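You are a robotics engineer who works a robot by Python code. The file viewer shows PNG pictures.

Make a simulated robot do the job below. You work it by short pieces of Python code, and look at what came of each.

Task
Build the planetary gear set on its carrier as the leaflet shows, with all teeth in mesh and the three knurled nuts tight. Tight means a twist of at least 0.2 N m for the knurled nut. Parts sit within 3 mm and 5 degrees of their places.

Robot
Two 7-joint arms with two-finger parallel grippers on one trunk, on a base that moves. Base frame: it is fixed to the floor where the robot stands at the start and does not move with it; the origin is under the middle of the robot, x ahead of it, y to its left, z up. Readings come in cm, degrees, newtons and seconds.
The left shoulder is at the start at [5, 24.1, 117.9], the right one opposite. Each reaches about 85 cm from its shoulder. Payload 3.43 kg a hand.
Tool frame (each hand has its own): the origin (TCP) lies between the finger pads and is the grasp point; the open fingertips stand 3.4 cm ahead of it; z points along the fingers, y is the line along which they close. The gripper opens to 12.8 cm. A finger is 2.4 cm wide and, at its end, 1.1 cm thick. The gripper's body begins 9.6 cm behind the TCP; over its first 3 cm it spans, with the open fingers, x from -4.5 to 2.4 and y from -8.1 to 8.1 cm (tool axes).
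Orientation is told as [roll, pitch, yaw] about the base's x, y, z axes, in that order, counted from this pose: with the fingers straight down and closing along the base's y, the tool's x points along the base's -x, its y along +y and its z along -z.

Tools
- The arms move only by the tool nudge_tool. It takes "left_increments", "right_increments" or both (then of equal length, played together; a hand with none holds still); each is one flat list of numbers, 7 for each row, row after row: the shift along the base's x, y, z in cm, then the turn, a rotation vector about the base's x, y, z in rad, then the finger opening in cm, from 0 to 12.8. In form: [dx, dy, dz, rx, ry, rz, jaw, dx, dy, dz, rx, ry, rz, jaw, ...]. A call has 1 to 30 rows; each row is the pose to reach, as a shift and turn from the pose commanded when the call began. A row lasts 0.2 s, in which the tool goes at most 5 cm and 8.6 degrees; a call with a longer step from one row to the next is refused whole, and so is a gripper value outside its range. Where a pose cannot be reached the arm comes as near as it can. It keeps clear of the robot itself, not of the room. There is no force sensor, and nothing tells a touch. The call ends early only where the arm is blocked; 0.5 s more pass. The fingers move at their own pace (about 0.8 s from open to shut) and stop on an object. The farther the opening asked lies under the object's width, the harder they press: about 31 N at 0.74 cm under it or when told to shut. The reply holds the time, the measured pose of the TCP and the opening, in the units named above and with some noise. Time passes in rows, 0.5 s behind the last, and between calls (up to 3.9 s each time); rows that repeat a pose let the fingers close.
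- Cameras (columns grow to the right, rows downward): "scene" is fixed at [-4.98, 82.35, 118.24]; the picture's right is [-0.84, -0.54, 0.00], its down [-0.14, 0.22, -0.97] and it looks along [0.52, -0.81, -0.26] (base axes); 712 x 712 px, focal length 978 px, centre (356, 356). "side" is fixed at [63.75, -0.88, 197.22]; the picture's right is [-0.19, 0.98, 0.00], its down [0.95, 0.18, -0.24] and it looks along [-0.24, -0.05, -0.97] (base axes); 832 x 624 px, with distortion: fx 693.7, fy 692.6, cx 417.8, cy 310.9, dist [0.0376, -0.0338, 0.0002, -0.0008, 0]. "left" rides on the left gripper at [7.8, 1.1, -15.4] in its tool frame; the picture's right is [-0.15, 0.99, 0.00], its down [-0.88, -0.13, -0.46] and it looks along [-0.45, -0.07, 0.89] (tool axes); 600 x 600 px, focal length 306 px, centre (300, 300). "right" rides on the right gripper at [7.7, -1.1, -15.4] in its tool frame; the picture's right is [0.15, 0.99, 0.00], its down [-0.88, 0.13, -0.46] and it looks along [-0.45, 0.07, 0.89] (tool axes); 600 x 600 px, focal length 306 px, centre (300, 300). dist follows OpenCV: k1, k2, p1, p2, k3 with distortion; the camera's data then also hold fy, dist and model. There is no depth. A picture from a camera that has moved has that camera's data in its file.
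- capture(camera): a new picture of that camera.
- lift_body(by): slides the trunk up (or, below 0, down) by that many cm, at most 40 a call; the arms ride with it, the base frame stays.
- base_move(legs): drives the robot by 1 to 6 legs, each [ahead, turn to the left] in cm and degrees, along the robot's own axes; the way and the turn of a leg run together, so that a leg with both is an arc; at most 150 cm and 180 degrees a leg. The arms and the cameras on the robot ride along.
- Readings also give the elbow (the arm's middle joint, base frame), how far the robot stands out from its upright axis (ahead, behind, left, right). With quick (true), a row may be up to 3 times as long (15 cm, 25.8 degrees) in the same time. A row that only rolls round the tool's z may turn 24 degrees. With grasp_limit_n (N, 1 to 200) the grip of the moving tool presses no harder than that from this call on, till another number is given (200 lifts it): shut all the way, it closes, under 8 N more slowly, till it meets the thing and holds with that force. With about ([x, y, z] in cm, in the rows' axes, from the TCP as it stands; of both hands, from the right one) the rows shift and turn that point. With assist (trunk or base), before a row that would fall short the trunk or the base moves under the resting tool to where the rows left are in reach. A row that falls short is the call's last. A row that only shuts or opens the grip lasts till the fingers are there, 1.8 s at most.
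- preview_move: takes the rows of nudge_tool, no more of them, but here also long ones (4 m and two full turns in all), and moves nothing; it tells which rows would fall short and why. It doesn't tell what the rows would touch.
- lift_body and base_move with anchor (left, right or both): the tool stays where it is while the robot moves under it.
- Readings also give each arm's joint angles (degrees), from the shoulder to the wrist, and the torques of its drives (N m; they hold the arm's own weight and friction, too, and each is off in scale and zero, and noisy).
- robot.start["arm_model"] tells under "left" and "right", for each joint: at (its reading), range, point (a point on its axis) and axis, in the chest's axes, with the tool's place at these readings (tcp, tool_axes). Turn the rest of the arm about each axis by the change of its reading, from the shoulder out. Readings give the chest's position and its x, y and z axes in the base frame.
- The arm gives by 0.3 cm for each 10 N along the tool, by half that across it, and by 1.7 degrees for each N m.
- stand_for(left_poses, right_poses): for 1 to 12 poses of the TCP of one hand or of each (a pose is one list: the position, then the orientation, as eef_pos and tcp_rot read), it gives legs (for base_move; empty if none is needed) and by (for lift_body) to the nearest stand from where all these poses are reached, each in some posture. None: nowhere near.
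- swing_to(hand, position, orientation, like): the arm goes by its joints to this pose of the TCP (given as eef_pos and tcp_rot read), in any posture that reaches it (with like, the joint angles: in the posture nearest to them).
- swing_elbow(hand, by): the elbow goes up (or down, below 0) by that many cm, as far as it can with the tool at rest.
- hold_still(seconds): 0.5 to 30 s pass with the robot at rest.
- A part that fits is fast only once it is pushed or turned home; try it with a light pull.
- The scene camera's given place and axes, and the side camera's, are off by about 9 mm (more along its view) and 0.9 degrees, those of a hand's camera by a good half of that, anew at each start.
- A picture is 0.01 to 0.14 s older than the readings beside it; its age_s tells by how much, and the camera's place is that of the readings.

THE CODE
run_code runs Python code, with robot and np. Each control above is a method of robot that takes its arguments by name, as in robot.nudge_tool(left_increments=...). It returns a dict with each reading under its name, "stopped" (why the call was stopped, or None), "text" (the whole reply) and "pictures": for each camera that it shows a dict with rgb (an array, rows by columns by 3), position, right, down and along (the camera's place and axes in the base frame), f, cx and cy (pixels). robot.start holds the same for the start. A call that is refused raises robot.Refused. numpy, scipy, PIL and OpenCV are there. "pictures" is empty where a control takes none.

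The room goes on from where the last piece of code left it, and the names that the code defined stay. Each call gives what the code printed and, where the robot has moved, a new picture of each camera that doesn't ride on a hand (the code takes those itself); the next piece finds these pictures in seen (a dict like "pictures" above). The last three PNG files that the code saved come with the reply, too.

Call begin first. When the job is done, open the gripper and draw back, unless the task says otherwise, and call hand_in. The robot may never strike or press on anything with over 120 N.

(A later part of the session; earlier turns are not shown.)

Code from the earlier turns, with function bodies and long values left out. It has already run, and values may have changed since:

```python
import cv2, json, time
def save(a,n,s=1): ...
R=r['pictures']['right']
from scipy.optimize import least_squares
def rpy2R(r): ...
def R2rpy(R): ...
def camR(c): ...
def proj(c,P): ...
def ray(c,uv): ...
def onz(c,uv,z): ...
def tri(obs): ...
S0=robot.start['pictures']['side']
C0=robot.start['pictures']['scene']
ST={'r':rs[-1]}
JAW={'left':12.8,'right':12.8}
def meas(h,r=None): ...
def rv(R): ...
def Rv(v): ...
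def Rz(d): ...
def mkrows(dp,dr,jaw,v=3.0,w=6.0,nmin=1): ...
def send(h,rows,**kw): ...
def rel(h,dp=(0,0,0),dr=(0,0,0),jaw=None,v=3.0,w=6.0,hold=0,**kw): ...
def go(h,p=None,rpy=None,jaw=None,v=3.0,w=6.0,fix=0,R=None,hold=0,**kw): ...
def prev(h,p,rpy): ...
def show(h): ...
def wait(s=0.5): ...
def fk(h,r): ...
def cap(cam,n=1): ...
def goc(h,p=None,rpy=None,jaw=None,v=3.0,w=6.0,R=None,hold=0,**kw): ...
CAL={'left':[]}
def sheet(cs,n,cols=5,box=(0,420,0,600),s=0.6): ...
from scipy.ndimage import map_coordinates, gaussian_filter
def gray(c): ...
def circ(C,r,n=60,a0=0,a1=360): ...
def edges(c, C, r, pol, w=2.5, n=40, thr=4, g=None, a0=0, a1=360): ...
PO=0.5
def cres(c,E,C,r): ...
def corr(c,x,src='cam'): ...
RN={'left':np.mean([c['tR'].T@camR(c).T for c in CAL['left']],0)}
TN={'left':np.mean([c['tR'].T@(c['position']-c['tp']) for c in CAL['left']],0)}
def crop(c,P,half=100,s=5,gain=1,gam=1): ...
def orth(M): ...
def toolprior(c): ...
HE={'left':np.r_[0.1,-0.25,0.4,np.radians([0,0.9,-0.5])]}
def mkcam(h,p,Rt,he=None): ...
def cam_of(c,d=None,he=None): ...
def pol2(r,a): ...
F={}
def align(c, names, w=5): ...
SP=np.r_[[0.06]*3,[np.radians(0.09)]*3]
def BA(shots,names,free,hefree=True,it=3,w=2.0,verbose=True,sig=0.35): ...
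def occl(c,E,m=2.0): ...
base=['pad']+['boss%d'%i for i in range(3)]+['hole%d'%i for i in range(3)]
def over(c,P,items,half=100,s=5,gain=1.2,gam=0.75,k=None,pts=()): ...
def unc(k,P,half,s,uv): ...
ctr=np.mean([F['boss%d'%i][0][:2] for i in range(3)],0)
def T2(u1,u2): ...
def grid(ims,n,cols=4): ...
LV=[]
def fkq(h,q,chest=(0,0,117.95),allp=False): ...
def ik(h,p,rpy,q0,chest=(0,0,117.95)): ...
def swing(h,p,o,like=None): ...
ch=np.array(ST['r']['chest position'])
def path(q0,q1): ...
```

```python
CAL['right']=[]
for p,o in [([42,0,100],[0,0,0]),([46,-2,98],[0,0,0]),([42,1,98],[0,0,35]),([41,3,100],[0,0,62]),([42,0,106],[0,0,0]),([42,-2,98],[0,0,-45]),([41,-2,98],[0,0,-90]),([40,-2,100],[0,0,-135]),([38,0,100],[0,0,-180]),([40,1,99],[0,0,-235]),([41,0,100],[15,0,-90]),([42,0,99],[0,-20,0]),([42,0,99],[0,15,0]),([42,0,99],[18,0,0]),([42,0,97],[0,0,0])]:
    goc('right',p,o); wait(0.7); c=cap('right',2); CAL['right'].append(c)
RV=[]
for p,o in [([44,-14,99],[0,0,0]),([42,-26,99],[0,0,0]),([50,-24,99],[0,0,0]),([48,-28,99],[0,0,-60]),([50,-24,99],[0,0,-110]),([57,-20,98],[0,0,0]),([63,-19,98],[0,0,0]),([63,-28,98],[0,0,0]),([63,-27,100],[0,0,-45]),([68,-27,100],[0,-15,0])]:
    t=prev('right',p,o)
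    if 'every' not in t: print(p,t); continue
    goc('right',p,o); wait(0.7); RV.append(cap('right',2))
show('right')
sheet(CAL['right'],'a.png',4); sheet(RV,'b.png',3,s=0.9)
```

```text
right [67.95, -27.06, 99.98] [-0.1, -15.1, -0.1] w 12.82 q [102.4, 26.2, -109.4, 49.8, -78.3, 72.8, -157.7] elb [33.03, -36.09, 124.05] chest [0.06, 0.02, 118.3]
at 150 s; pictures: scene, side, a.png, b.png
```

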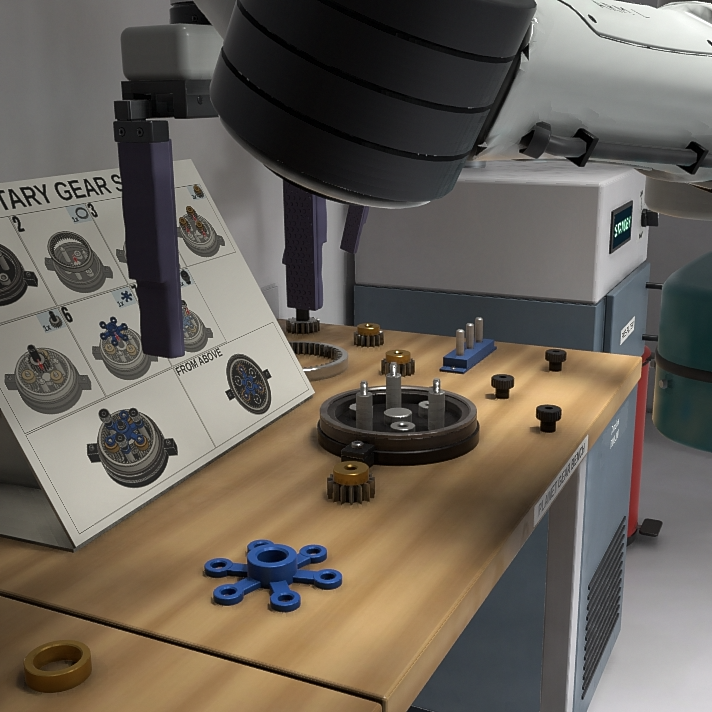

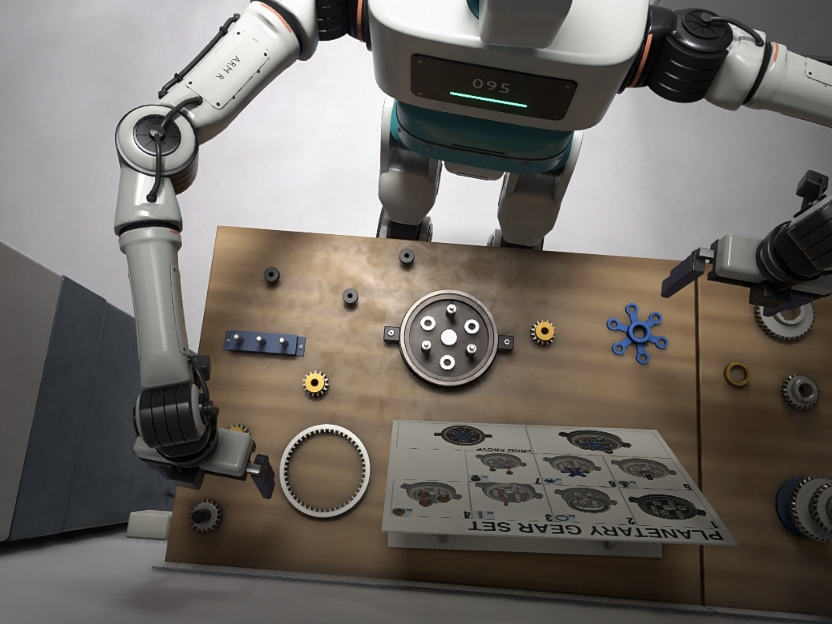

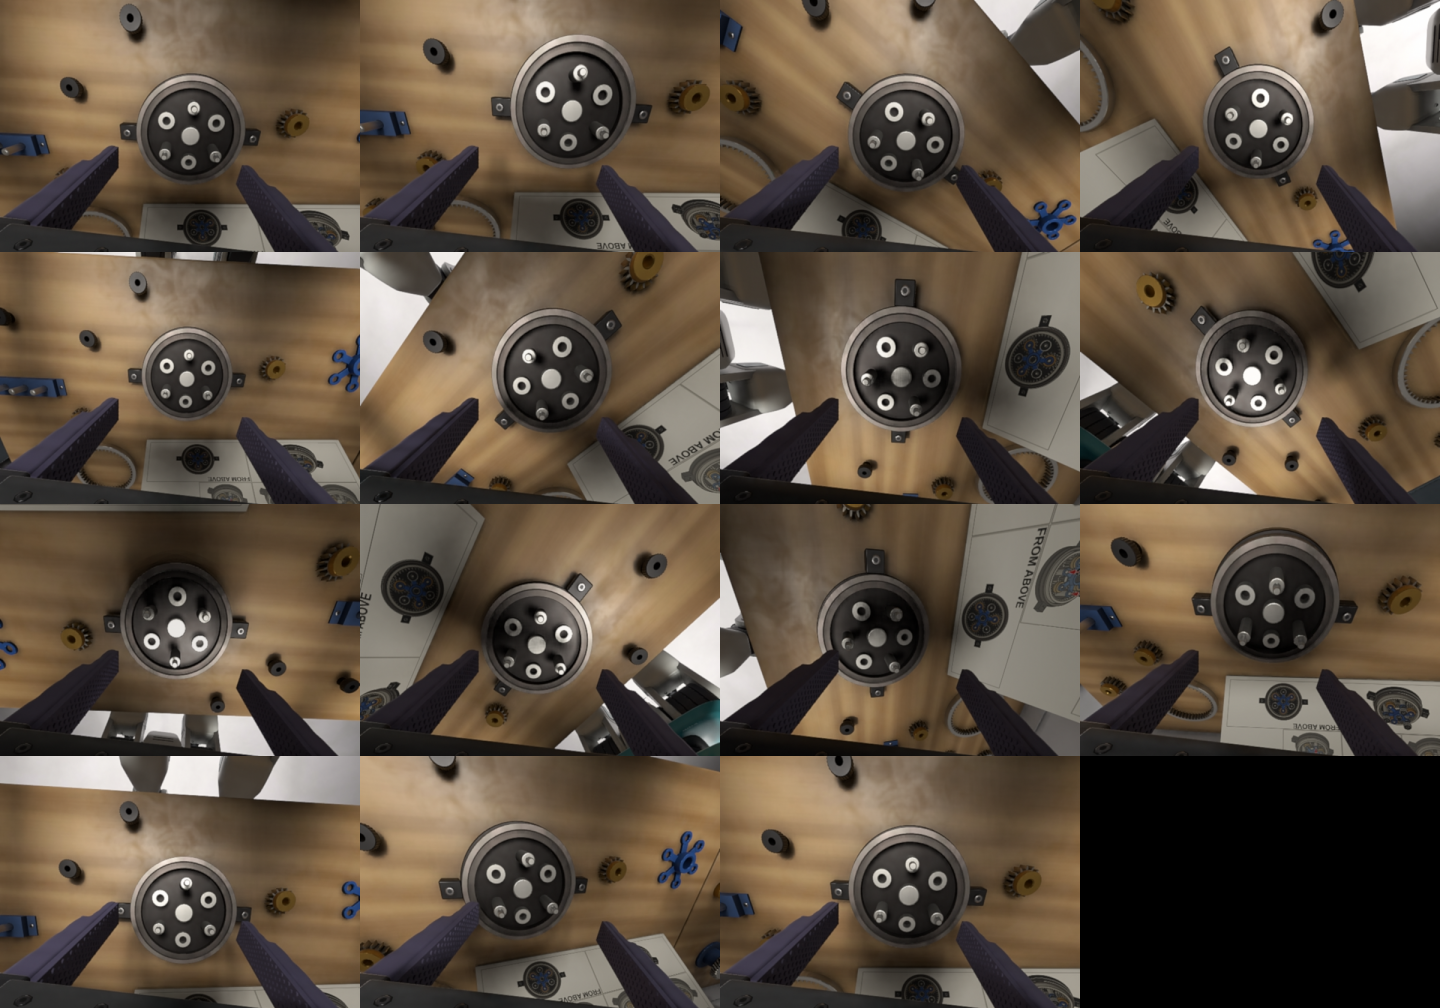

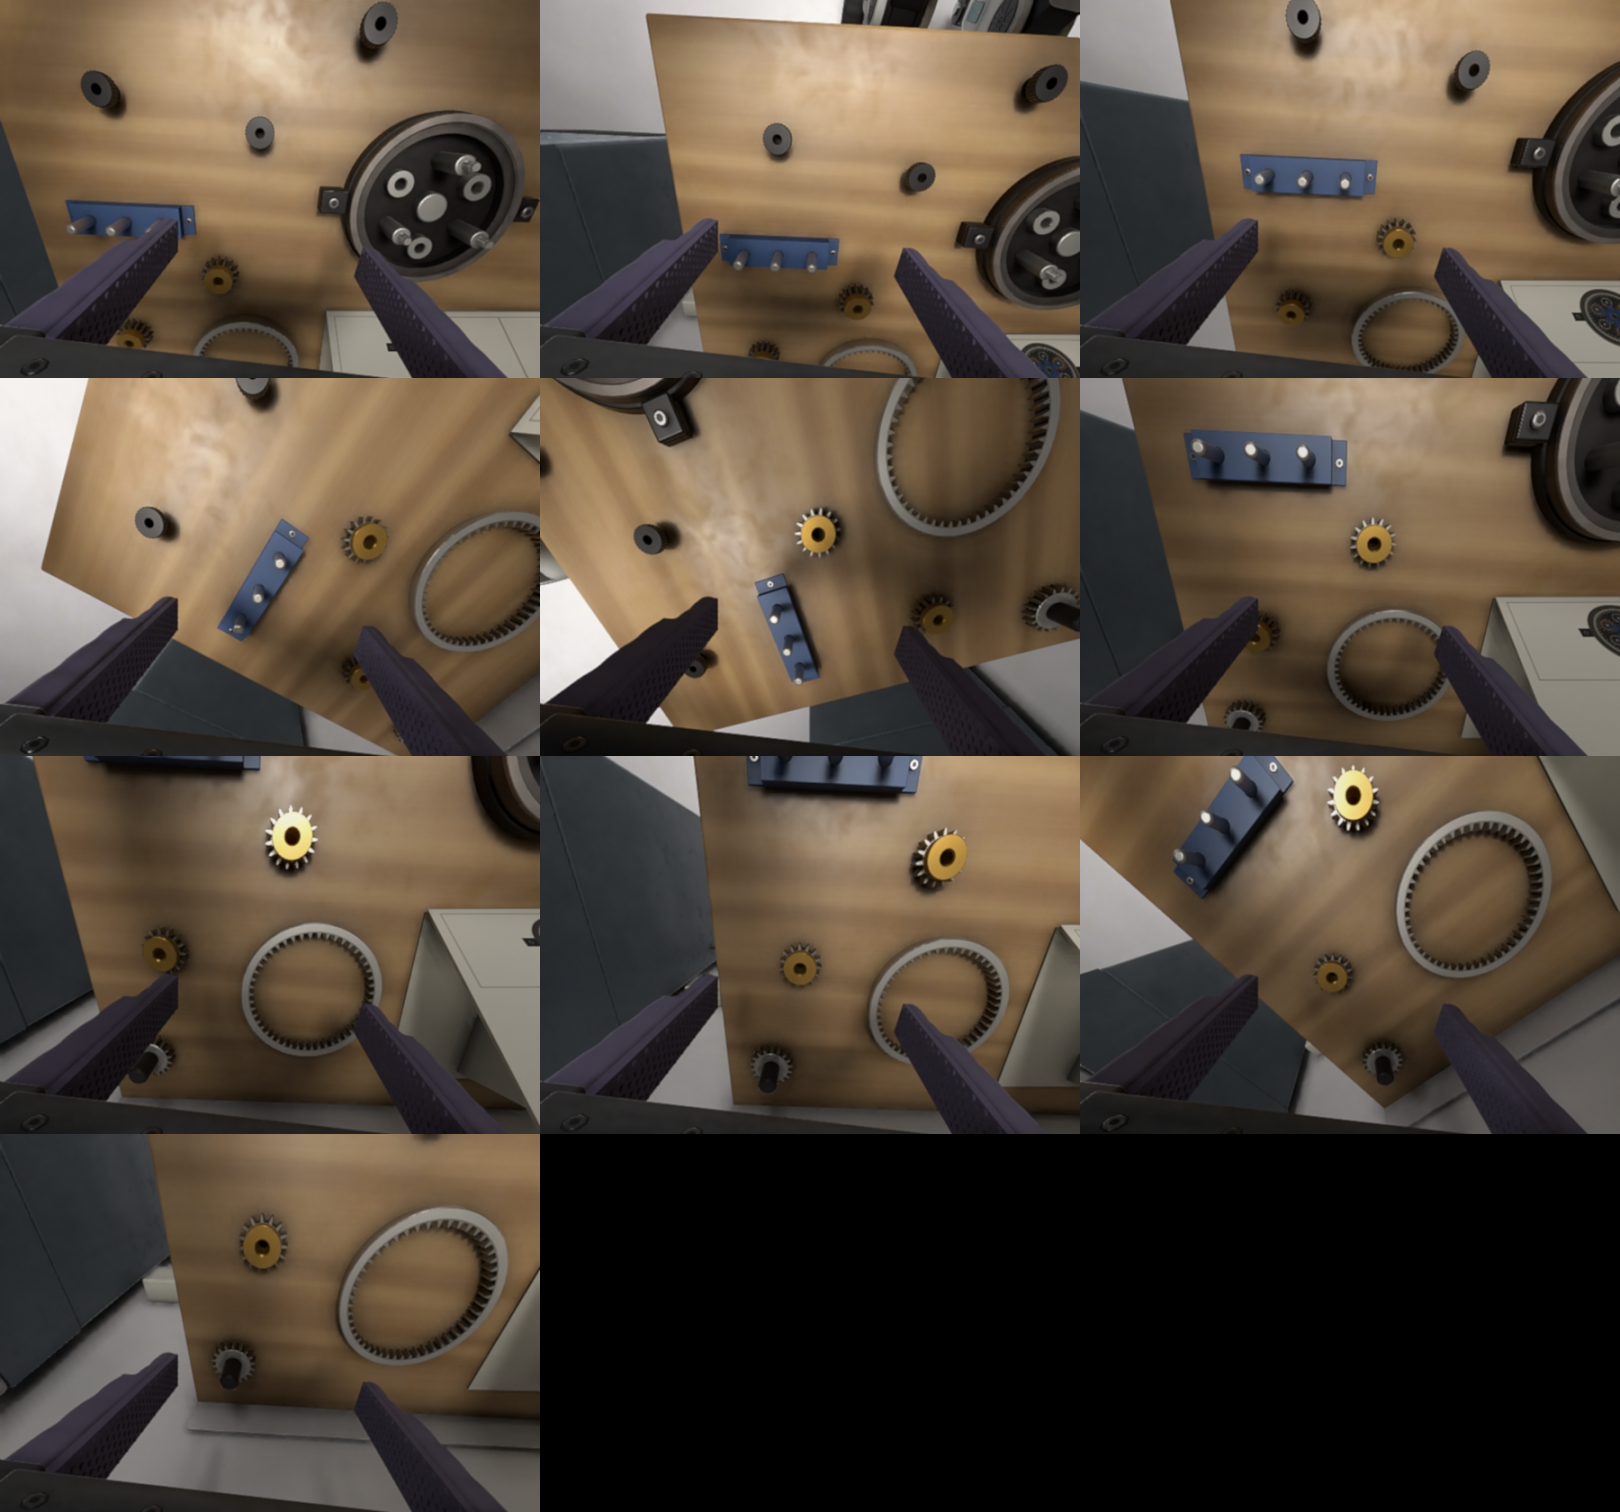

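```python
RN['right']=orth(np.mean([c['tR'].T@camR(c).T for c in CAL['right']+RV],0)); TN['right']=np.mean([c['tR'].T@(c['position']-c['tp']) for c in CAL['right']+RV],0)
HE['right']=np.zeros(6)
for c in CAL['right']: c.pop('d',None); print(align(c,base,12),end='')
SPs=SP.copy(); 
ob=BA(CAL['right'],base,[],it=3,w=3)
for c in CAL['right']: c.pop('d',None); print(align(c,base,4),end='')
F['nutA'][0][:]=[28.28,-8.38,87.62,0.33]
names=base+['post0','post1','post2','nutA','nutB']
ob=BA(CAL['right']+CAL['left'],names,names,it=3,w=2)
ob=BA(CAL['right']+CAL['left'],names+['ledge','rimin'],['ledge','rimin'],hefree=False,it=2,w=1.5)
```

```text
[0.5 2.5][2. 0.][0. 1.][0.5 0.5][1. 1.][2.  0.5][1. 0.][1. 0.][2. 0.][ 0.  -0.5][0.5 0.5][1.5 0. ][1.5 2. ][1. 1.][2. 1.]right HE [-0.053  0.116  0.57 ] [ 0.616  0.118 -0.66 ]
pose dev rms [0.042 0.04  0.02 ] [0.017 0.022 0.016]
[-0.5  1. ][-0.5  0. ][-1.5  0. ][-1.  -0.5][ 0.  -0.5][0.5 0. ][-0.5  0. ][-0.5 -0.5][ 1.  -0.5][-0.5 -1. ][0.5 0. ][-0.5  0.5][0. 0.][0.5 0.5][0.5 0. ]left HE [ 0.116 -0.203  0.449] [-0.029  0.733 -0.289]
right HE [-0.069  0.061  0.6  ] [ 0.477  0.103 -0.475]
pad [40.635  0.948 87.56   1.318] n 930 med 0.15
boss0 [44.755  1.415 87.619  1.2  ] n 840 med 0.07
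boss1 [38.201  4.267 87.642  1.192] n 840 med 0.06
boss2 [39.004 -2.832 87.632  1.192] n 840 med 0.07
hole0 [44.763  1.417 87.587  0.545] n 420 med 0.11
hole1 [38.202  4.27  87.629  0.554] n 420 med 0.09
hole2 [39.007 -2.83  87.63   0.554] n 420 med 0.10
post0 [42.309  4.738 90.21   0.801] n 539 med 0.22
post1 [36.536  0.484 90.256  0.756] n 527 med 0.16
post2 [43.111 -2.373 90.194  0.798] n 549 med 0.22
nutA [28.291 -8.436 87.454  0.38 ] n 248 med 0.10
nutB [ 36.866 -16.237  87.437   0.377] n 343 med 0.13
pose dev rms [0.032 0.029 0.029] [0.017 0.017 0.021]
ledge [40.658  0.954 87.528  6.427] n 2601 med 0.07
rimin [40.647  0.951 87.991  7.276] n 2507 med 0.05
pose dev rms [0.031 0.03  0.028] [0.022 0.021 0.021]
at 150 s; pictures: none, as the robot has not moved
```

```python
def rect(k,C,half,z,ppc=60,gain=1.3,gam=0.75):
    # view from above: picture right = -y, up = +x
    n=int(2*half*ppc); a=(np.arange(n)+0.5)/ppc-half; Y,X=np.meshgrid(C[1]-a,C[0]-a)
    u=proj(k,np.stack([X,Y,X*0+z],-1)).astype(np.float32)-PO
    im=cv2.remap(np.asarray(k['rgb'],np.float32),u[...,0],u[...,1],cv2.INTER_CUBIC)
    return np.ascontiguousarray((np.clip(im*gain/255,0,1)**gam*255).astype(np.uint8))
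def sh(i,x,y,cols=3): return (cam_of(RV[i]),np.array([x-540*(i%cols),y-378*(i//cols)])/0.9)
T=lambda *a: tri([sh(*x) for x in a])
print('p1',T((2,1398,243),(3,370,541),(4,818,535),(5,1374,543),(6,292,836),(7,947,857),(8,1353,795)))
print('p2',T((6,160,953),(7,800,968),(8,1332,977),(9,262,1247),(4,937,619)))
print('nutC',T((0,96,89),(1,777,139),(2,1303,17),(3,149,522),(4,648,539)))
print('pinA',T((2,1345,183),(3,280,563),(4,774,618),(5,1302,452),(8,1236,774)))
print('pinB',T((2,1303,181),(3,258,597),(4,786,652),(5,1251,449),(8,1207,817)))
print('pinC',T((2,1259,180),(3,237,629),(4,798,681),(5,1197,446),(8,1179,855)))
print('sun top',T((7,768,1083),(8,1385,1076),(9,229,1380)))
print('bench corner',T((1,646,13),(3,41,569)), T((7,734,1103),(8,1386,1107),(9,197,1400)))
print('leaf corner',T((0,328,311),(5,1495,598),(6,429,910),(7,1060,926)))
grid([rect(cam_of(RV[i]),[64.6,-14.3],8.5,86.5,42) for i in (6,8,9,7)],'a.png',2)
grid([rect(cam_of(RV[i]),[51.9,-18.6],3,86.6,70) for i in (4,6,8)]+[rect(cam_of(RV[i]),[74.2,-30.5],3.5,86.6,60) for i in (7,8,9)]+[rect(cam_of(LV[i]),[34,31],7,86,30) for i in (1,2,3)],'b.png',3)
```

```text
p1 (array([ 51.841, -18.669,  87.484]), [array([1.1, 0.3]), array([-2.1,  1.5]), array([-0.2, -0.2]), array([0.3, 1. ]), array([ 0.2, -0.4]), array([-0.1,  0. ]), array([ 0.4, -0.3])])
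p2 (array([ 62.517, -29.02 ,  87.027]), [array([0.3, 0.4]), array([-0.7, -0.2]), array([ 0.2, -0.5]), array([ 0.4, -0.2]), array([0.2, 0.3])])
nutC (array([ 37.498, -25.265,  95.06 ]), [array([10.3, 34.2]), array([57.8, 48.1]), array([66.8,  9.3]), array([ 13.8, -39. ]), array([  9.4, 143.6])])
pinA (array([ 46.492, -24.931,  89.525]), [array([0.9, 0.1]), array([-1.2,  0.8]), array([0.1, 1.2]), array([1.4, 0.4]), array([1.3, 0.4])])
pinB (array([ 46.867, -28.493,  89.586]), [array([ 0.7, -0.1]), array([-1.1,  1.1]), array([ 0.7, -0.1]), array([0.6, 0.2]), array([-0. , -0.9])])
pinC (array([ 47.274, -32.144,  89.642]), [array([ 1.1, -1.2]), array([0.1, 0.7]), array([0.3, 1. ]), array([0.9, 0.5]), array([0.4, 0.2])])
sun top (array([ 74.816, -30.729,  89.33 ]), [array([-0.6,  0.1]), array([-0. ,  0.2]), array([ 0.8, -0.2])])
bench corner (array([ 28.306, -41.41 ,  84.781]), [array([ 0.9, -0.3]), array([-0. ,  0.7])]) (array([ 83.966, -35.678,  83.239]), [array([-1. , -0.2]), array([-0.3,  0.1]), array([1.4, 0.3])])
leaf corner (array([55.244, -5.149, 85.349]), [array([-0.1, -0. ]), array([ 1. , -0.2]), array([-1. ,  0.4]), array([ 0. , -0.1])])
at 150 s; pictures: a.png, b.png
```

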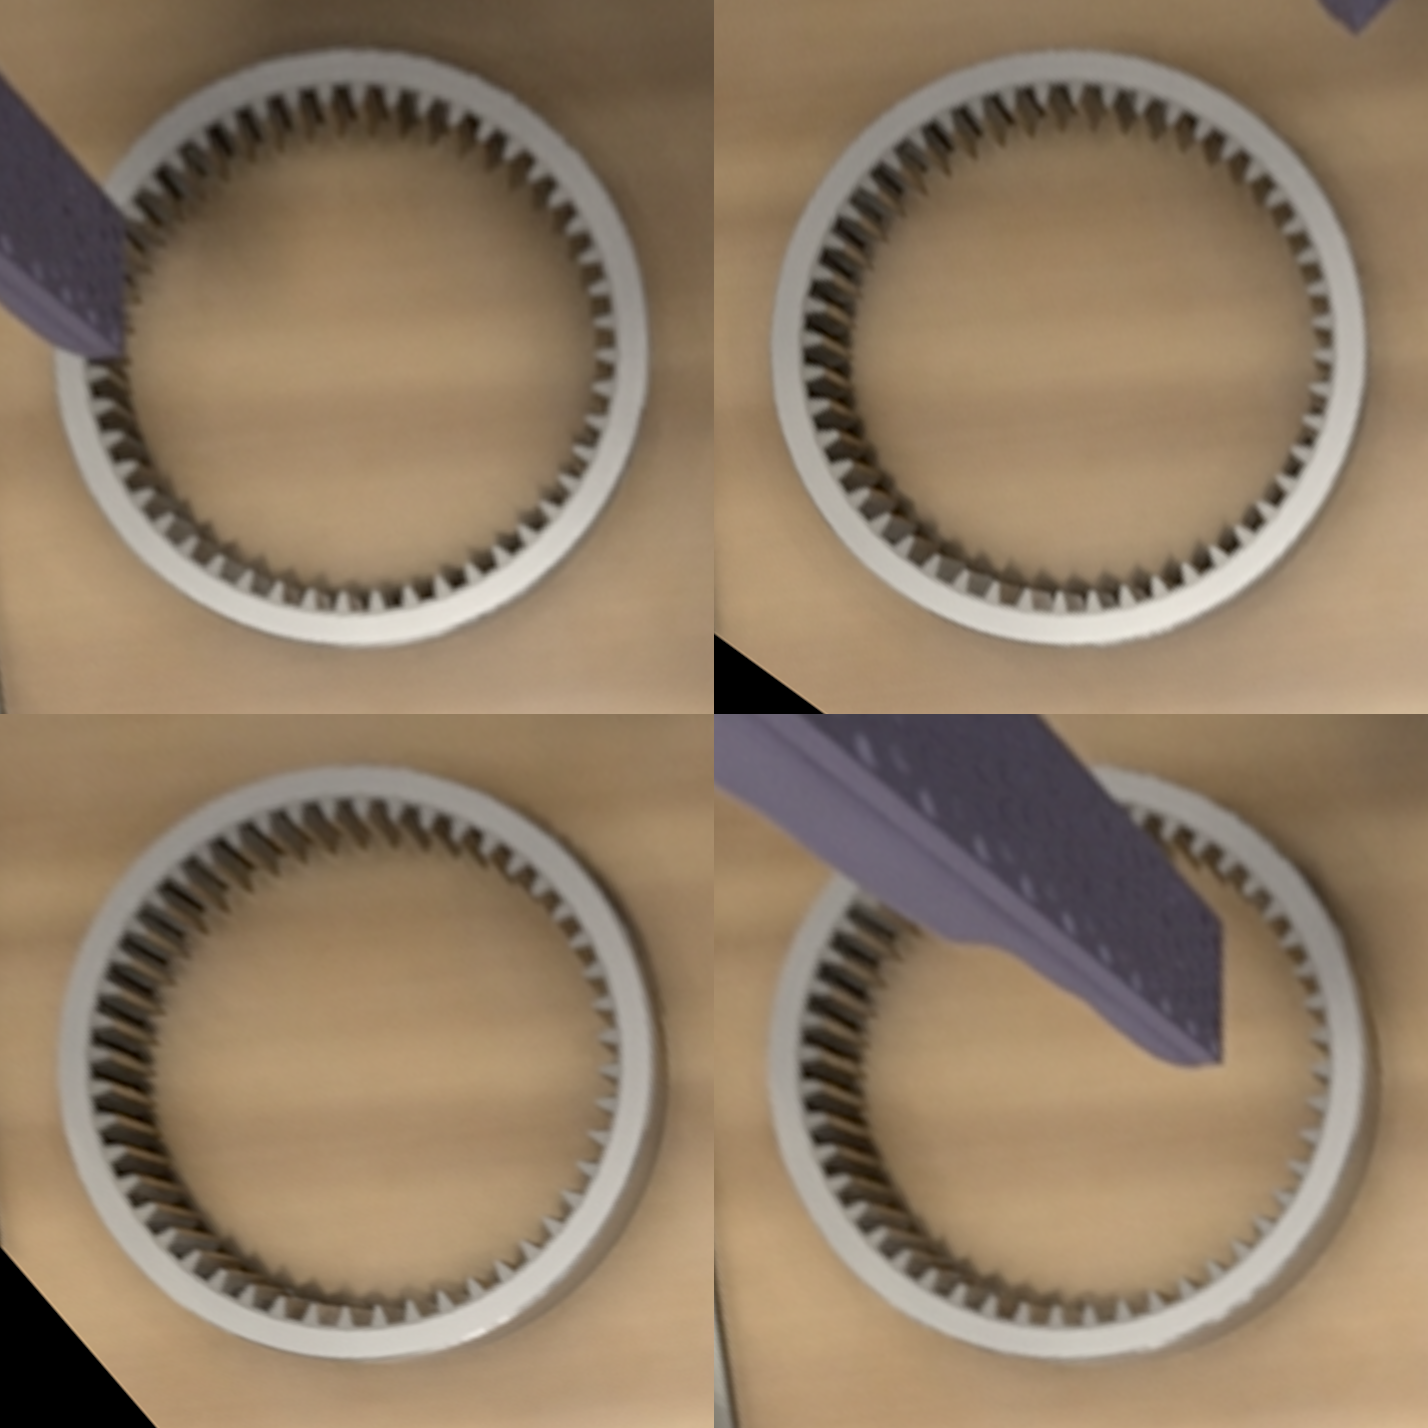

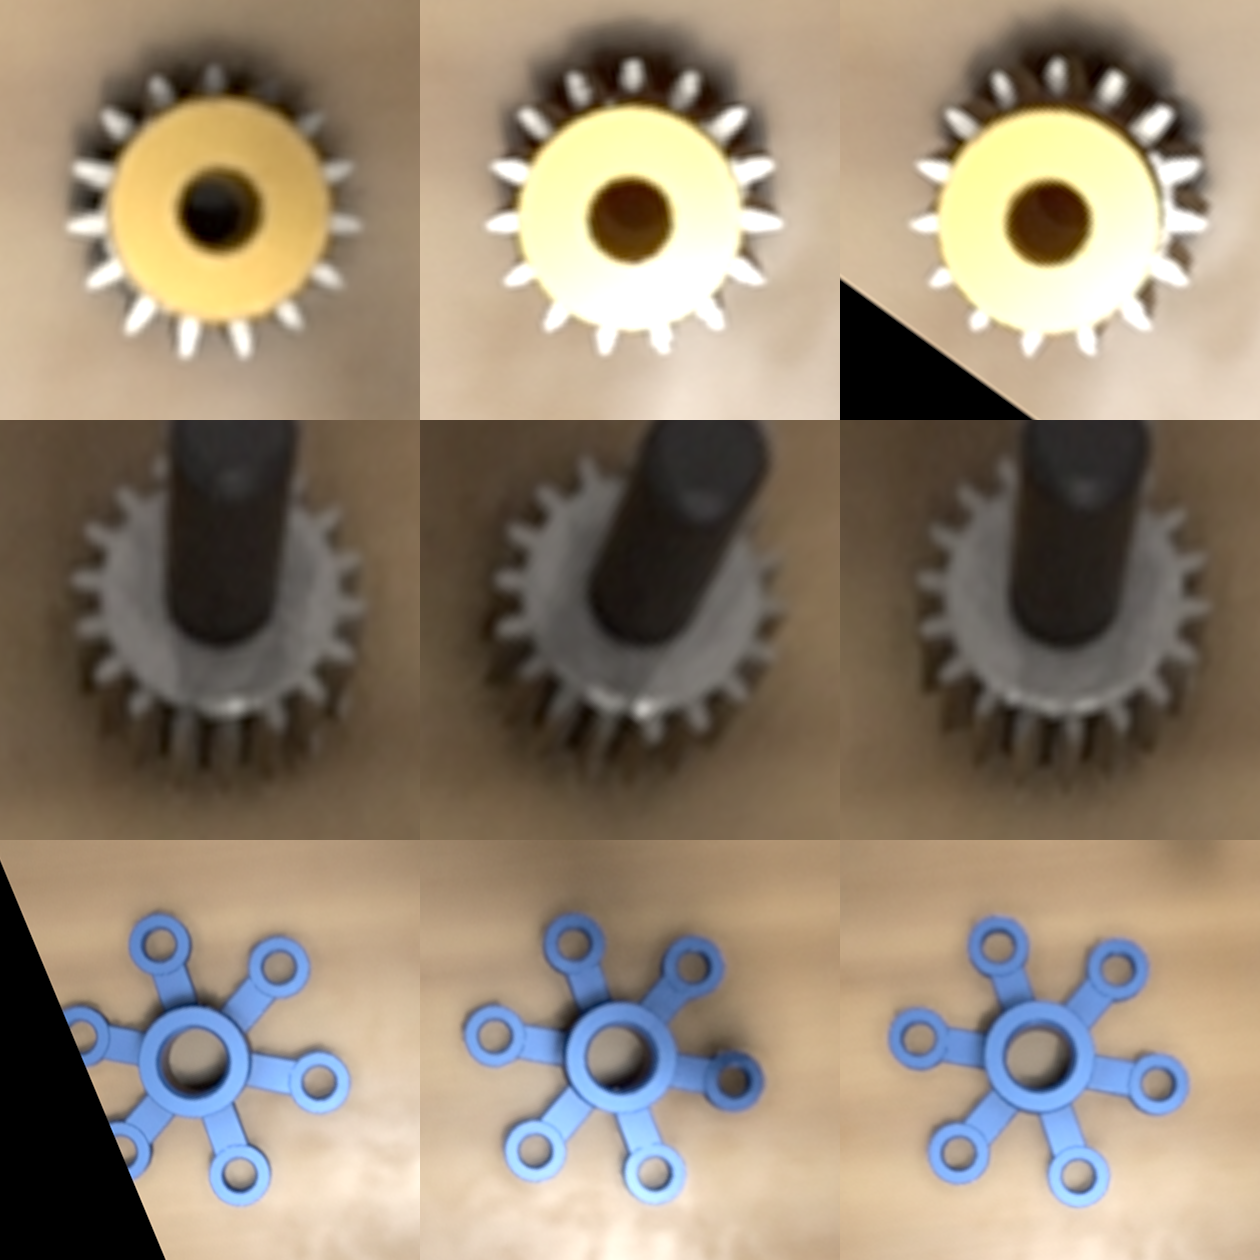

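```python
def chan(c,name):
    if name is None: return gray(c)
    key='g_'+name
    if key not in c:
        a=np.asarray(c['rgb'],float); r,g,b=a[...,0],a[...,1],a[...,2]
        c[key]=gaussian_filter({'b':b,'br':(b-r),'yb':(r+g)/2-b,'r':r}[name],0.5)
    return c[key]
def fitc(shots,v,pol,ch=None,w=2.5,it=4,fixz=False,fixr=False,thr=3,ks=None,a0=0,a1=360,verbose=False,useocc=True):
    v=np.array(v,float); ks=ks or [cam_of(c) if c['cam'] in JAW else c for c in shots]; fr=[0,1]+([] if fixz else [2])+([] if fixr else [3])
    for t in range(it):
        Es=[edges(k,v[:3],v[3],pol,w if t<it-2 else min(w,1.5),n=int(np.clip(v[3]*30,16,120)),thr=thr,g=chan(c,ch),a0=a0,a1=a1) for c,k in zip(shots,ks)]
        Es=[E[~occl(c,E)] if (c['cam'] in JAW and useocc) else E for c,E in zip(shots,Es)]
        def f(x):
            u=v.copy();u[fr]=x; return np.concatenate([cres(k,E,u[:3],u[3]) for k,E in zip(ks,Es) if len(E)])
        s=least_squares(f,v[fr],loss='cauchy',f_scale=0.3,x_scale=0.01); v[fr]=s.x
    if verbose: print(v,'n',len(s.fun),'med %.2f'%np.median(abs(s.fun)))
    return v
print('nutC',T((0,96,89),(1,777,139),(2,1303,17),(3,149,522)))
F['p1h']=[fitc([RV[i] for i in (2,3,4,5,6,7,8)],[51.84,-18.67,87.4,0.58],1,verbose=True),1]
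F['p2h']=[fitc([RV[i] for i in (6,7,8,9)],[62.5,-29.0,87.4,0.58],1,verbose=True),1]
F['nutC']=[fitc(RV[:4],np.r_[T((0,96,89),(1,777,139),(2,1303,17),(3,149,522))[0],0.38],1,verbose=True),1]
F['p3h']=[fitc(CAL['left']+LV,[36.6,15.9,87.4,0.58],1,w=3.5,verbose=True),1]
print('hub');fitc([RV[i] for i in (2,3,4,5,6,7,8)],[51.84,-18.67,87.4,1.5],-1,'yb',verbose=True)
ring=fitc([RV[i] for i in (2,3,4,5,6,7,8,9)],[64.7,-14.3,86.5,7.1],-1,'br',verbose=True)
spo=fitc(LV,[33.85,31.35,86.9,1.75],-1,w=2,verbose=True); spi=fitc(LV,[33.85,31.35,86.9,1.15],1,w=2,verbose=True)
ims=[over(RV[i],F['p1h'][0][:3],['p1h',np.r_[F['p1h'][0][:3],1.5]],40,5) for i in (2,3,7)]+[over(LV[i],spo[:3],[spo,spi],80,2.5) for i in (0,2,4)]
grid(ims,'a.png',3)
c=cap('scene',6); im,_=crop(c,[275,570],90,7,1.2,0.7); save(im[300:1000],'c.png')
```

```text
nutC (array([ 35.726, -29.679,  87.623]), [array([ 0.3, -0.4]), array([ 0.8, -0.1]), array([1. , 0.5]), array([-0.6,  1.9])])
[ 51.895 -18.663  87.608   0.593] n 116 med 0.17
[ 62.505 -28.969  87.505   0.58 ] n 63 med 0.37
[ 35.765 -29.714  87.596   0.397] n 60 med 0.25
[36.676 16.003 87.656  0.601] n 272 med 0.15
hub
[ 51.899 -18.667  87.53    1.53 ] n 295 med 0.22
[ 64.816 -14.219  86.439   7.141] n 730 med 0.30
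[33.707 31.403 86.647  1.759] n 234 med 0.31
[33.733 31.379 86.46   1.216] n 142 med 0.17
at 150 s; pictures: a.png, c.png
```

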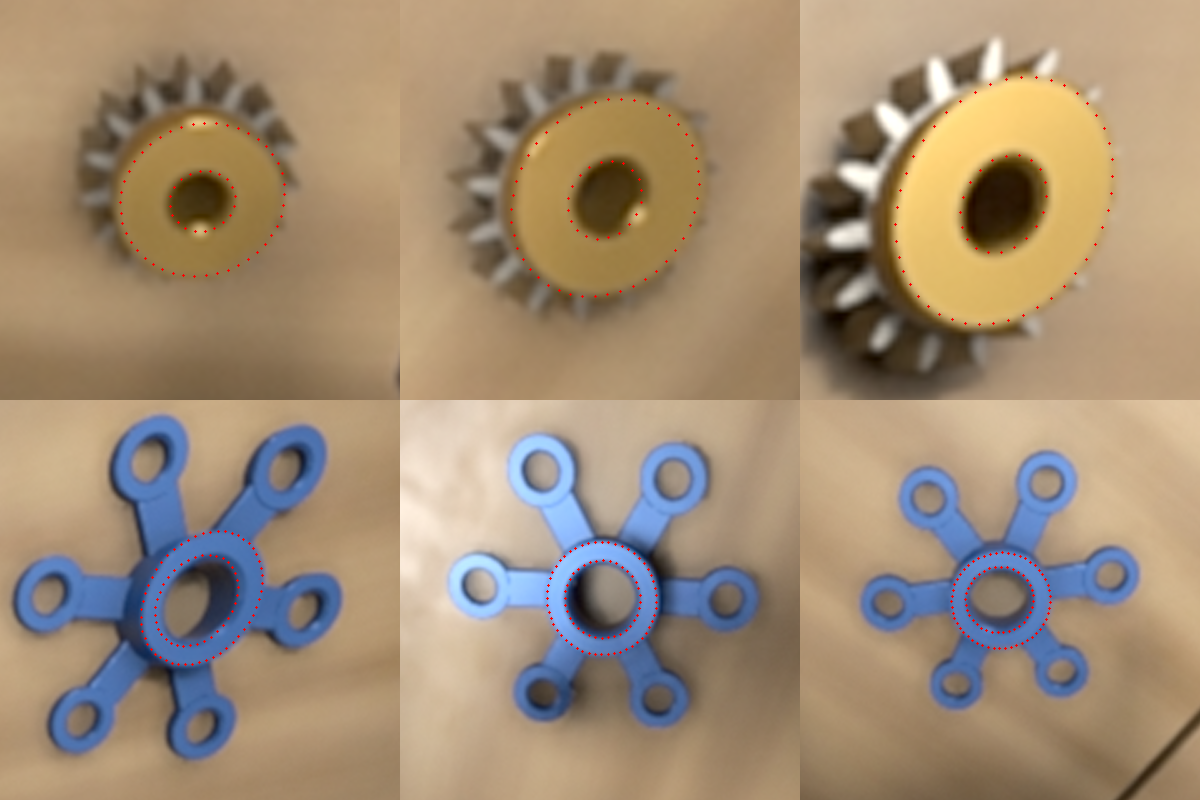

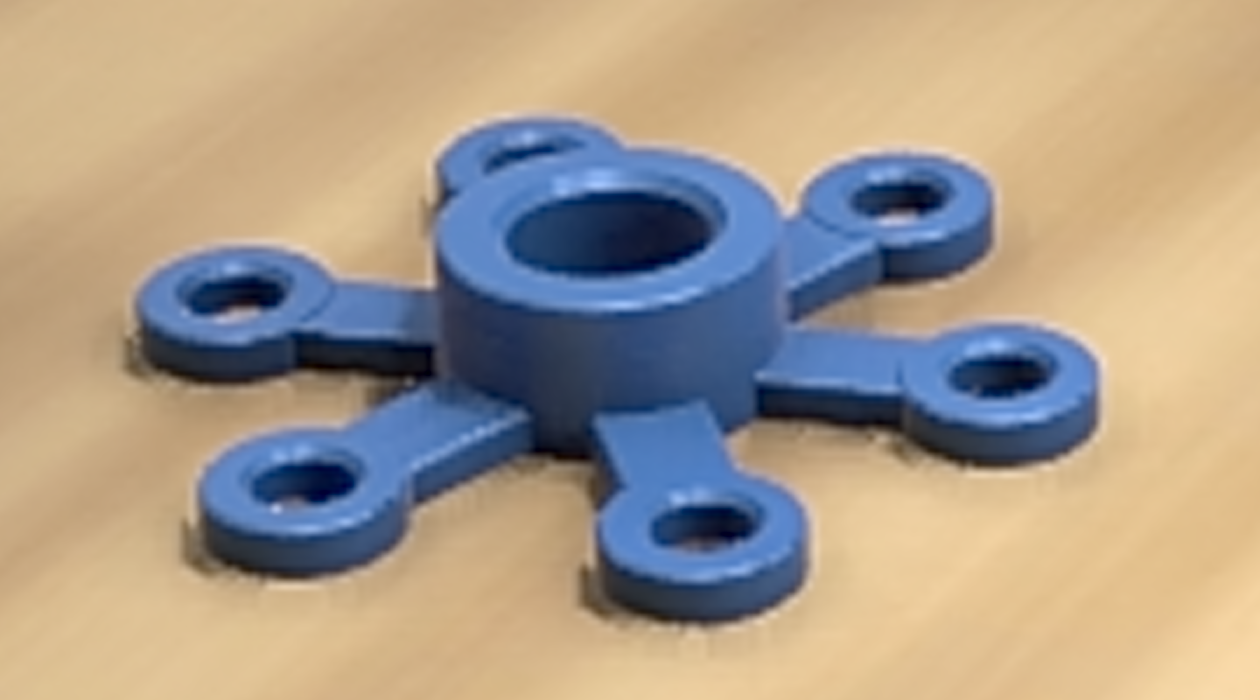

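```python
def adj(c,x):
    Rc=orth(camR(c).T); d=dict(c); d['position']=np.array(c['position'])+x[:3]; Rc=Rc@Rv(x[3:6]); d.update(right=Rc[:,0],down=Rc[:,1],along=Rc[:,2]); return d
def fixcam(c,P,U):
    s=least_squares(lambda x:np.r_[(proj(adj(c,x),np.array(P))-U).ravel()/0.5,x[:3]/1.0,x[3:]/0.016],np.zeros(6),loss='soft_l1'); print(s.x[:3],np.degrees(s.x[3:]),np.round(s.fun[:-6]*0.5,1)); return s.x
cs=cap('scene',8)
b=lambda x,y:(270+x/3.5,280+y/3.5)
cc=lambda x,y:(308+x/7,330+(y+100)/7)
sp=lambda x,y:(185+x/7,480+(y+300)/7)
P_=[F['pad'][0][:3],F['boss1'][0][:3],F['nutA'][0][:3],F['nutB'][0][:3],F['nutC'][0][:3],F['p3h'][0][:3],F['p1h'][0][:3],F['p2h'][0][:3],[33.71,31.4,86.7],F['post0'][0][:3],F['post1'][0][:3]]
U_=[cc(629,475),cc(664,567),b(976,447),b(815,340),b(1000,251),cc(302,861),cc(632,63),b(345,160),sp(611,226),cc(395,348),cc(902,333)]
XS={'scene':fixcam(cs,P_,np.array(U_))}
a=lambda x,y:(150+x/3,220+y/3)
P_=[F[n][0][:3] for n in ['pad','boss0','boss1','boss2','nutA','nutB','nutC','p1h','p2h','p3h']]+[ring[:3],[33.71,31.4,86.7]]
U_=[a(896,352),a(892,427),a(965,319),a(833,310),a(769,106),a(599,227),a(363,163),a(493,488),a(254,650),a(1184,332),a(525,752),(639,332)]
XS['side']=fixcam(S0,P_,np.array(U_))
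def fcap(cam,n=3):
    c=cap(cam,n); c.update(adj(c,XS[cam])); return c
cs=fcap('scene',8)
def zat(c,xy,v):
    zs=np.linspace(80,100,2001); return zs[np.argmin(abs(proj(c,np.c_[np.tile(xy,(2001,1)),zs])[:,1]-v))]
def front(c,xy,r): d=c['position'][:2]-np.array(xy); return np.array(xy)+d/np.linalg.norm(d)*r
print('spider hub top',zat(cs,front(cs,[33.71,31.4],1.76),sp(611,310)[1]),'bottom',zat(cs,front(cs,[33.71,31.4],1.76),sp(580,458)[1]))
print('housing bottom',zat(cs,front(cs,ctr,8.2),cc(630,848)[1]))
p3=F['p3h'][0][:2]
ims=[]
for Pq,hf in [(F['p3h'][0][:3]-[0,0,1],32),(F['nutA'][0][:3]-[0,0,1],32),([46.87,-28.5,87.5],32),([74.8,-30.7,87.5],32)]:
    im,(x0,y0,s_)=crop(cs,Pq,hf,10,1.3,0.7); print(x0,y0)
    for z in np.arange(85,91,0.5):
        u=(proj(cs,[Pq[0],Pq[1],z])-[x0,y0])*s_; cv2.line(im,(0,int(u[1])),(640 if z%1==0 else 30,int(u[1])),(255,0,0),1); cv2.putText(im,'%.1f'%z,(0,int(u[1])),0,0.5,(255,255,255))
    ims.append(im)
grid(ims,'a.png',2)
```

```text
[-0.79   0.075  1.052] [-0.311  0.318  0.331] [ 0.5  0.1  0.3 -0.3 -0.1  0.6 -0.2  0.1 -0.1 -0.9  0.3 -0.6 -0.1 -0.4 -0.1  0.5 -0.6  0.1  0.   0.3  0.2  0.1]
[ 0.171 -0.016  0.329] [-0.409  0.565 -0.213] [ 0.1 -0.2 -0.2  0.  -0.1  0.1  0.  -0.2  0.   0.3  0.   0.2 -0.2 -0.1  0.4 -0.2 -0.2  0.4 -0.2  0.1  0.  -0.6  0.4  0. ]
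spider hub top 86.67 bottom 85.01
housing bottom 85.09
319 445
516 385
438 309
270 281
at 150 s; pictures: a.png
```

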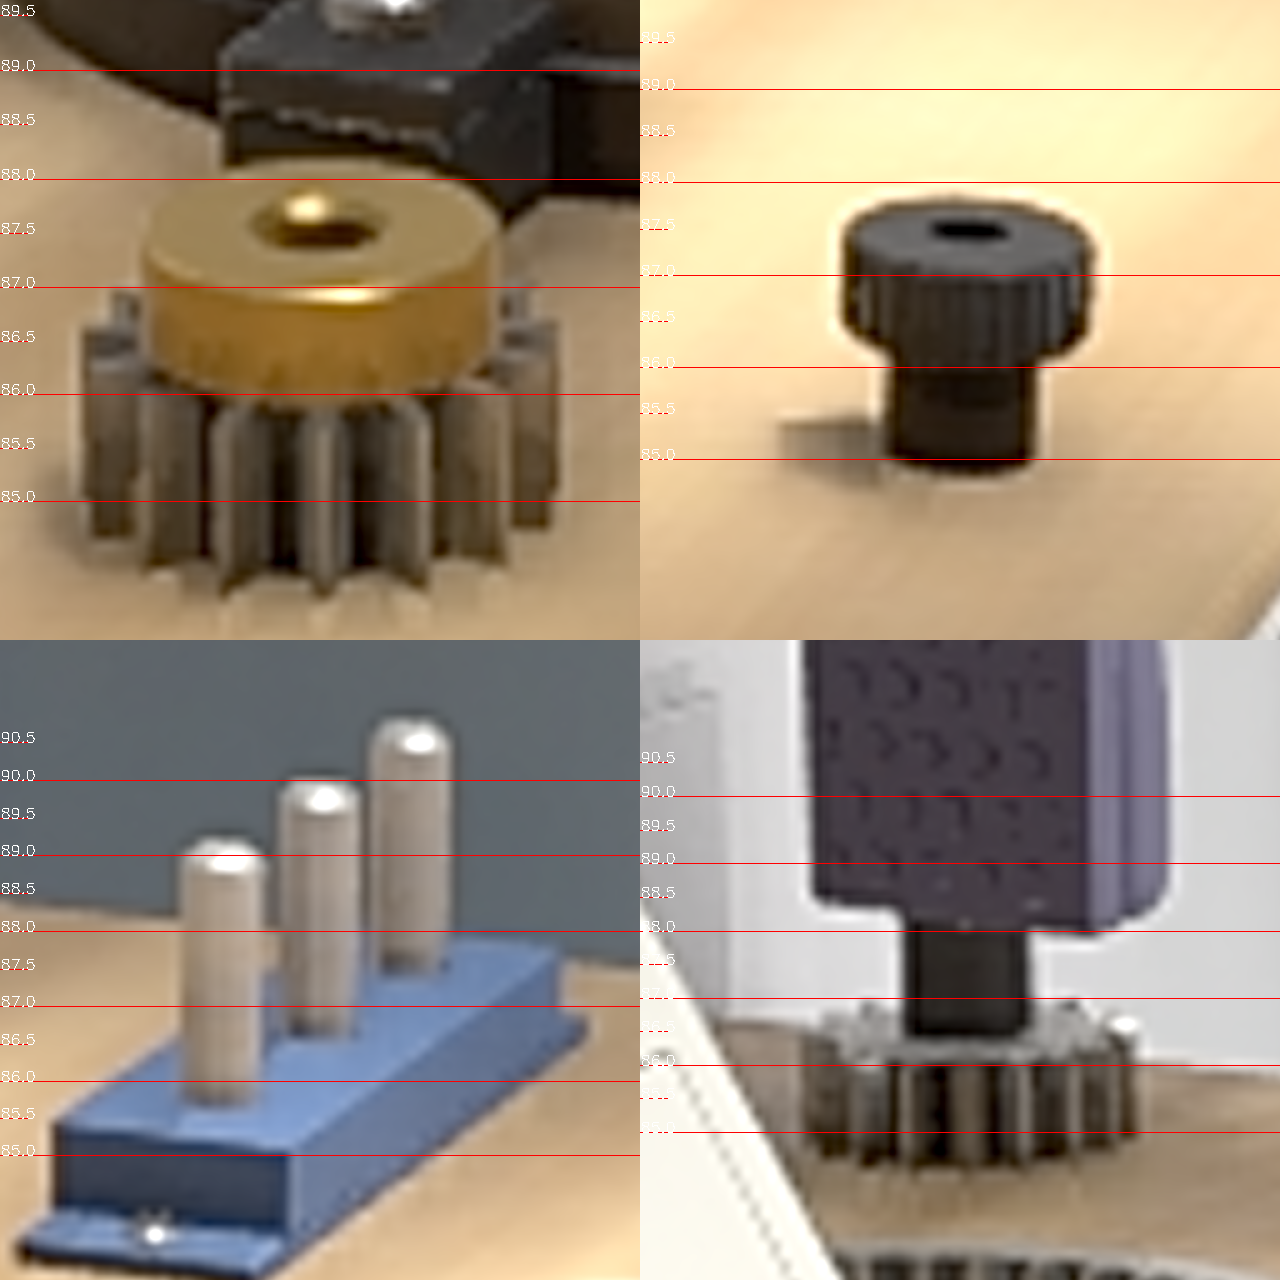

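```python
ZB=85.05
for c in CAL['right']:
    k=cam_of(c); print(k['p']-c['cp'],np.degrees(rv(k['R']@c['cR'].T)),'| fk',c['fp']-k['p'],'| cam',c['position']-orth(camR(c).T)@RN['right'].T@TN['right']-k['p'])
goc('left',[27,42,104],[0,0,0])
goc('right',[50,-18,102],[0,0,0]); goc('right',[42,-2,100],[0,0,-57],jaw=2.0); wait(0.7)
c=cap('right',2); cs=fcap('scene',4); show('right')
align(c,base); BA([c],names,[],hefree=False)
def tpts(k,jaw):
    P=np.array([[x,s*(jaw/2+y),3.4] for x in(-1.2,1.2) for y in (0,1.1) for s in(-1,1)]); return k['p']+P@k['R'].T
k=cam_of(c)
save(over(c,k['p']+k['R'][:,2]*2,[],60,8,2,0.7,pts=tpts(k,c['jaw'])),'a.png')
save(over(cs,k['p'],[],80,6,1.5,0.7,pts=tpts(k,c['jaw'])),'b.png')
```

```text
[-0.048 -0.361 -0.018] [-0.204  0.127  0.165] | fk [ 0.11  -0.155  0.041] | cam [0.043 0.024 0.064]
[ 0.037 -0.349 -0.006] [-0.215  0.106  0.169] | fk [ 0.076 -0.131  0.055] | cam [-0.041  0.062  0.084]
[-0.115 -0.039 -0.095] [ 0.033  0.101 -0.157] | fk [ 0.037 -0.113 -0.007] | cam [ 0.059 -0.014 -0.067]
[ 0.112  0.019 -0.062] [ 0.074  0.028 -0.093] | fk [ 0.016 -0.031  0.052] | cam [ 0.063  0.039 -0.043]
[ 0.076 -0.016  0.041] [-0.076  0.059 -0.012] | fk [-0.103  0.025 -0.002] | cam [-0.012  0.003 -0.109]
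[-0.032  0.11   0.014] [-0.006 -0.044  0.143] | fk [-0.013  0.022 -0.086] | cam [0.008 0.068 0.01 ]
[-0.042  0.002  0.048] [-0.123 -0.009  0.064] | fk [-0.049  0.003 -0.009] | cam [0.007 0.084 0.021]
[-0.074 -0.013 -0.079] [ 0.004 -0.001  0.168] | fk [-0.037 -0.07   0.047] | cam [0.018 0.028 0.043]
[-0.028  0.02  -0.06 ] [-0.175 -0.05   0.198] | fk [ 0.021 -0.14  -0.034] | cam [0.114 0.075 0.128]
[-0.075  0.019  0.016] [0.059 0.031 0.14 ] | fk [ 0.004 -0.031  0.038] | cam [0.152 0.037 0.088]
[-0.047 -0.041 -0.023] [ 0.021  0.019 -0.082] | fk [-0.055  0.021 -0.049] | cam [ 0.083  0.125 -0.025]
[-0.003  0.023  0.022] [-0.024 -0.173 -0.234] | fk [-0.027 -0.026  0.011] | cam [ 0.088 -0.035  0.018]
[-0.073  0.071  0.018] [ 0.088 -0.046 -0.131] | fk [0.005 0.088 0.021] | cam [0.012 0.017 0.017]
[ 0.054  0.044 -0.056] [-0.087 -0.002  0.012] | fk [0.019 0.053 0.081] | cam [ 0.022  0.072 -0.014]
[ 0.102 -0.     0.044] [-0.071 -0.07   0.102] | fk [ 0.055 -0.004 -0.078] | cam [-0.045  0.012  0.044]
right [41.96, -2.12, 99.91] [0.0, -0.1, -57.2] w 2.0 q [117.5, 12.9, -113.2, 97.3, -64.3, 72.1, -48.2] elb [32.63, -29.1, 131.79] chest [0.02, 0.01, 118.52]
pose dev rms [0.019 0.045 0.021] [0.025 0.019 0.008]
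at 156 s; pictures: scene, side, a.png, b.png
```

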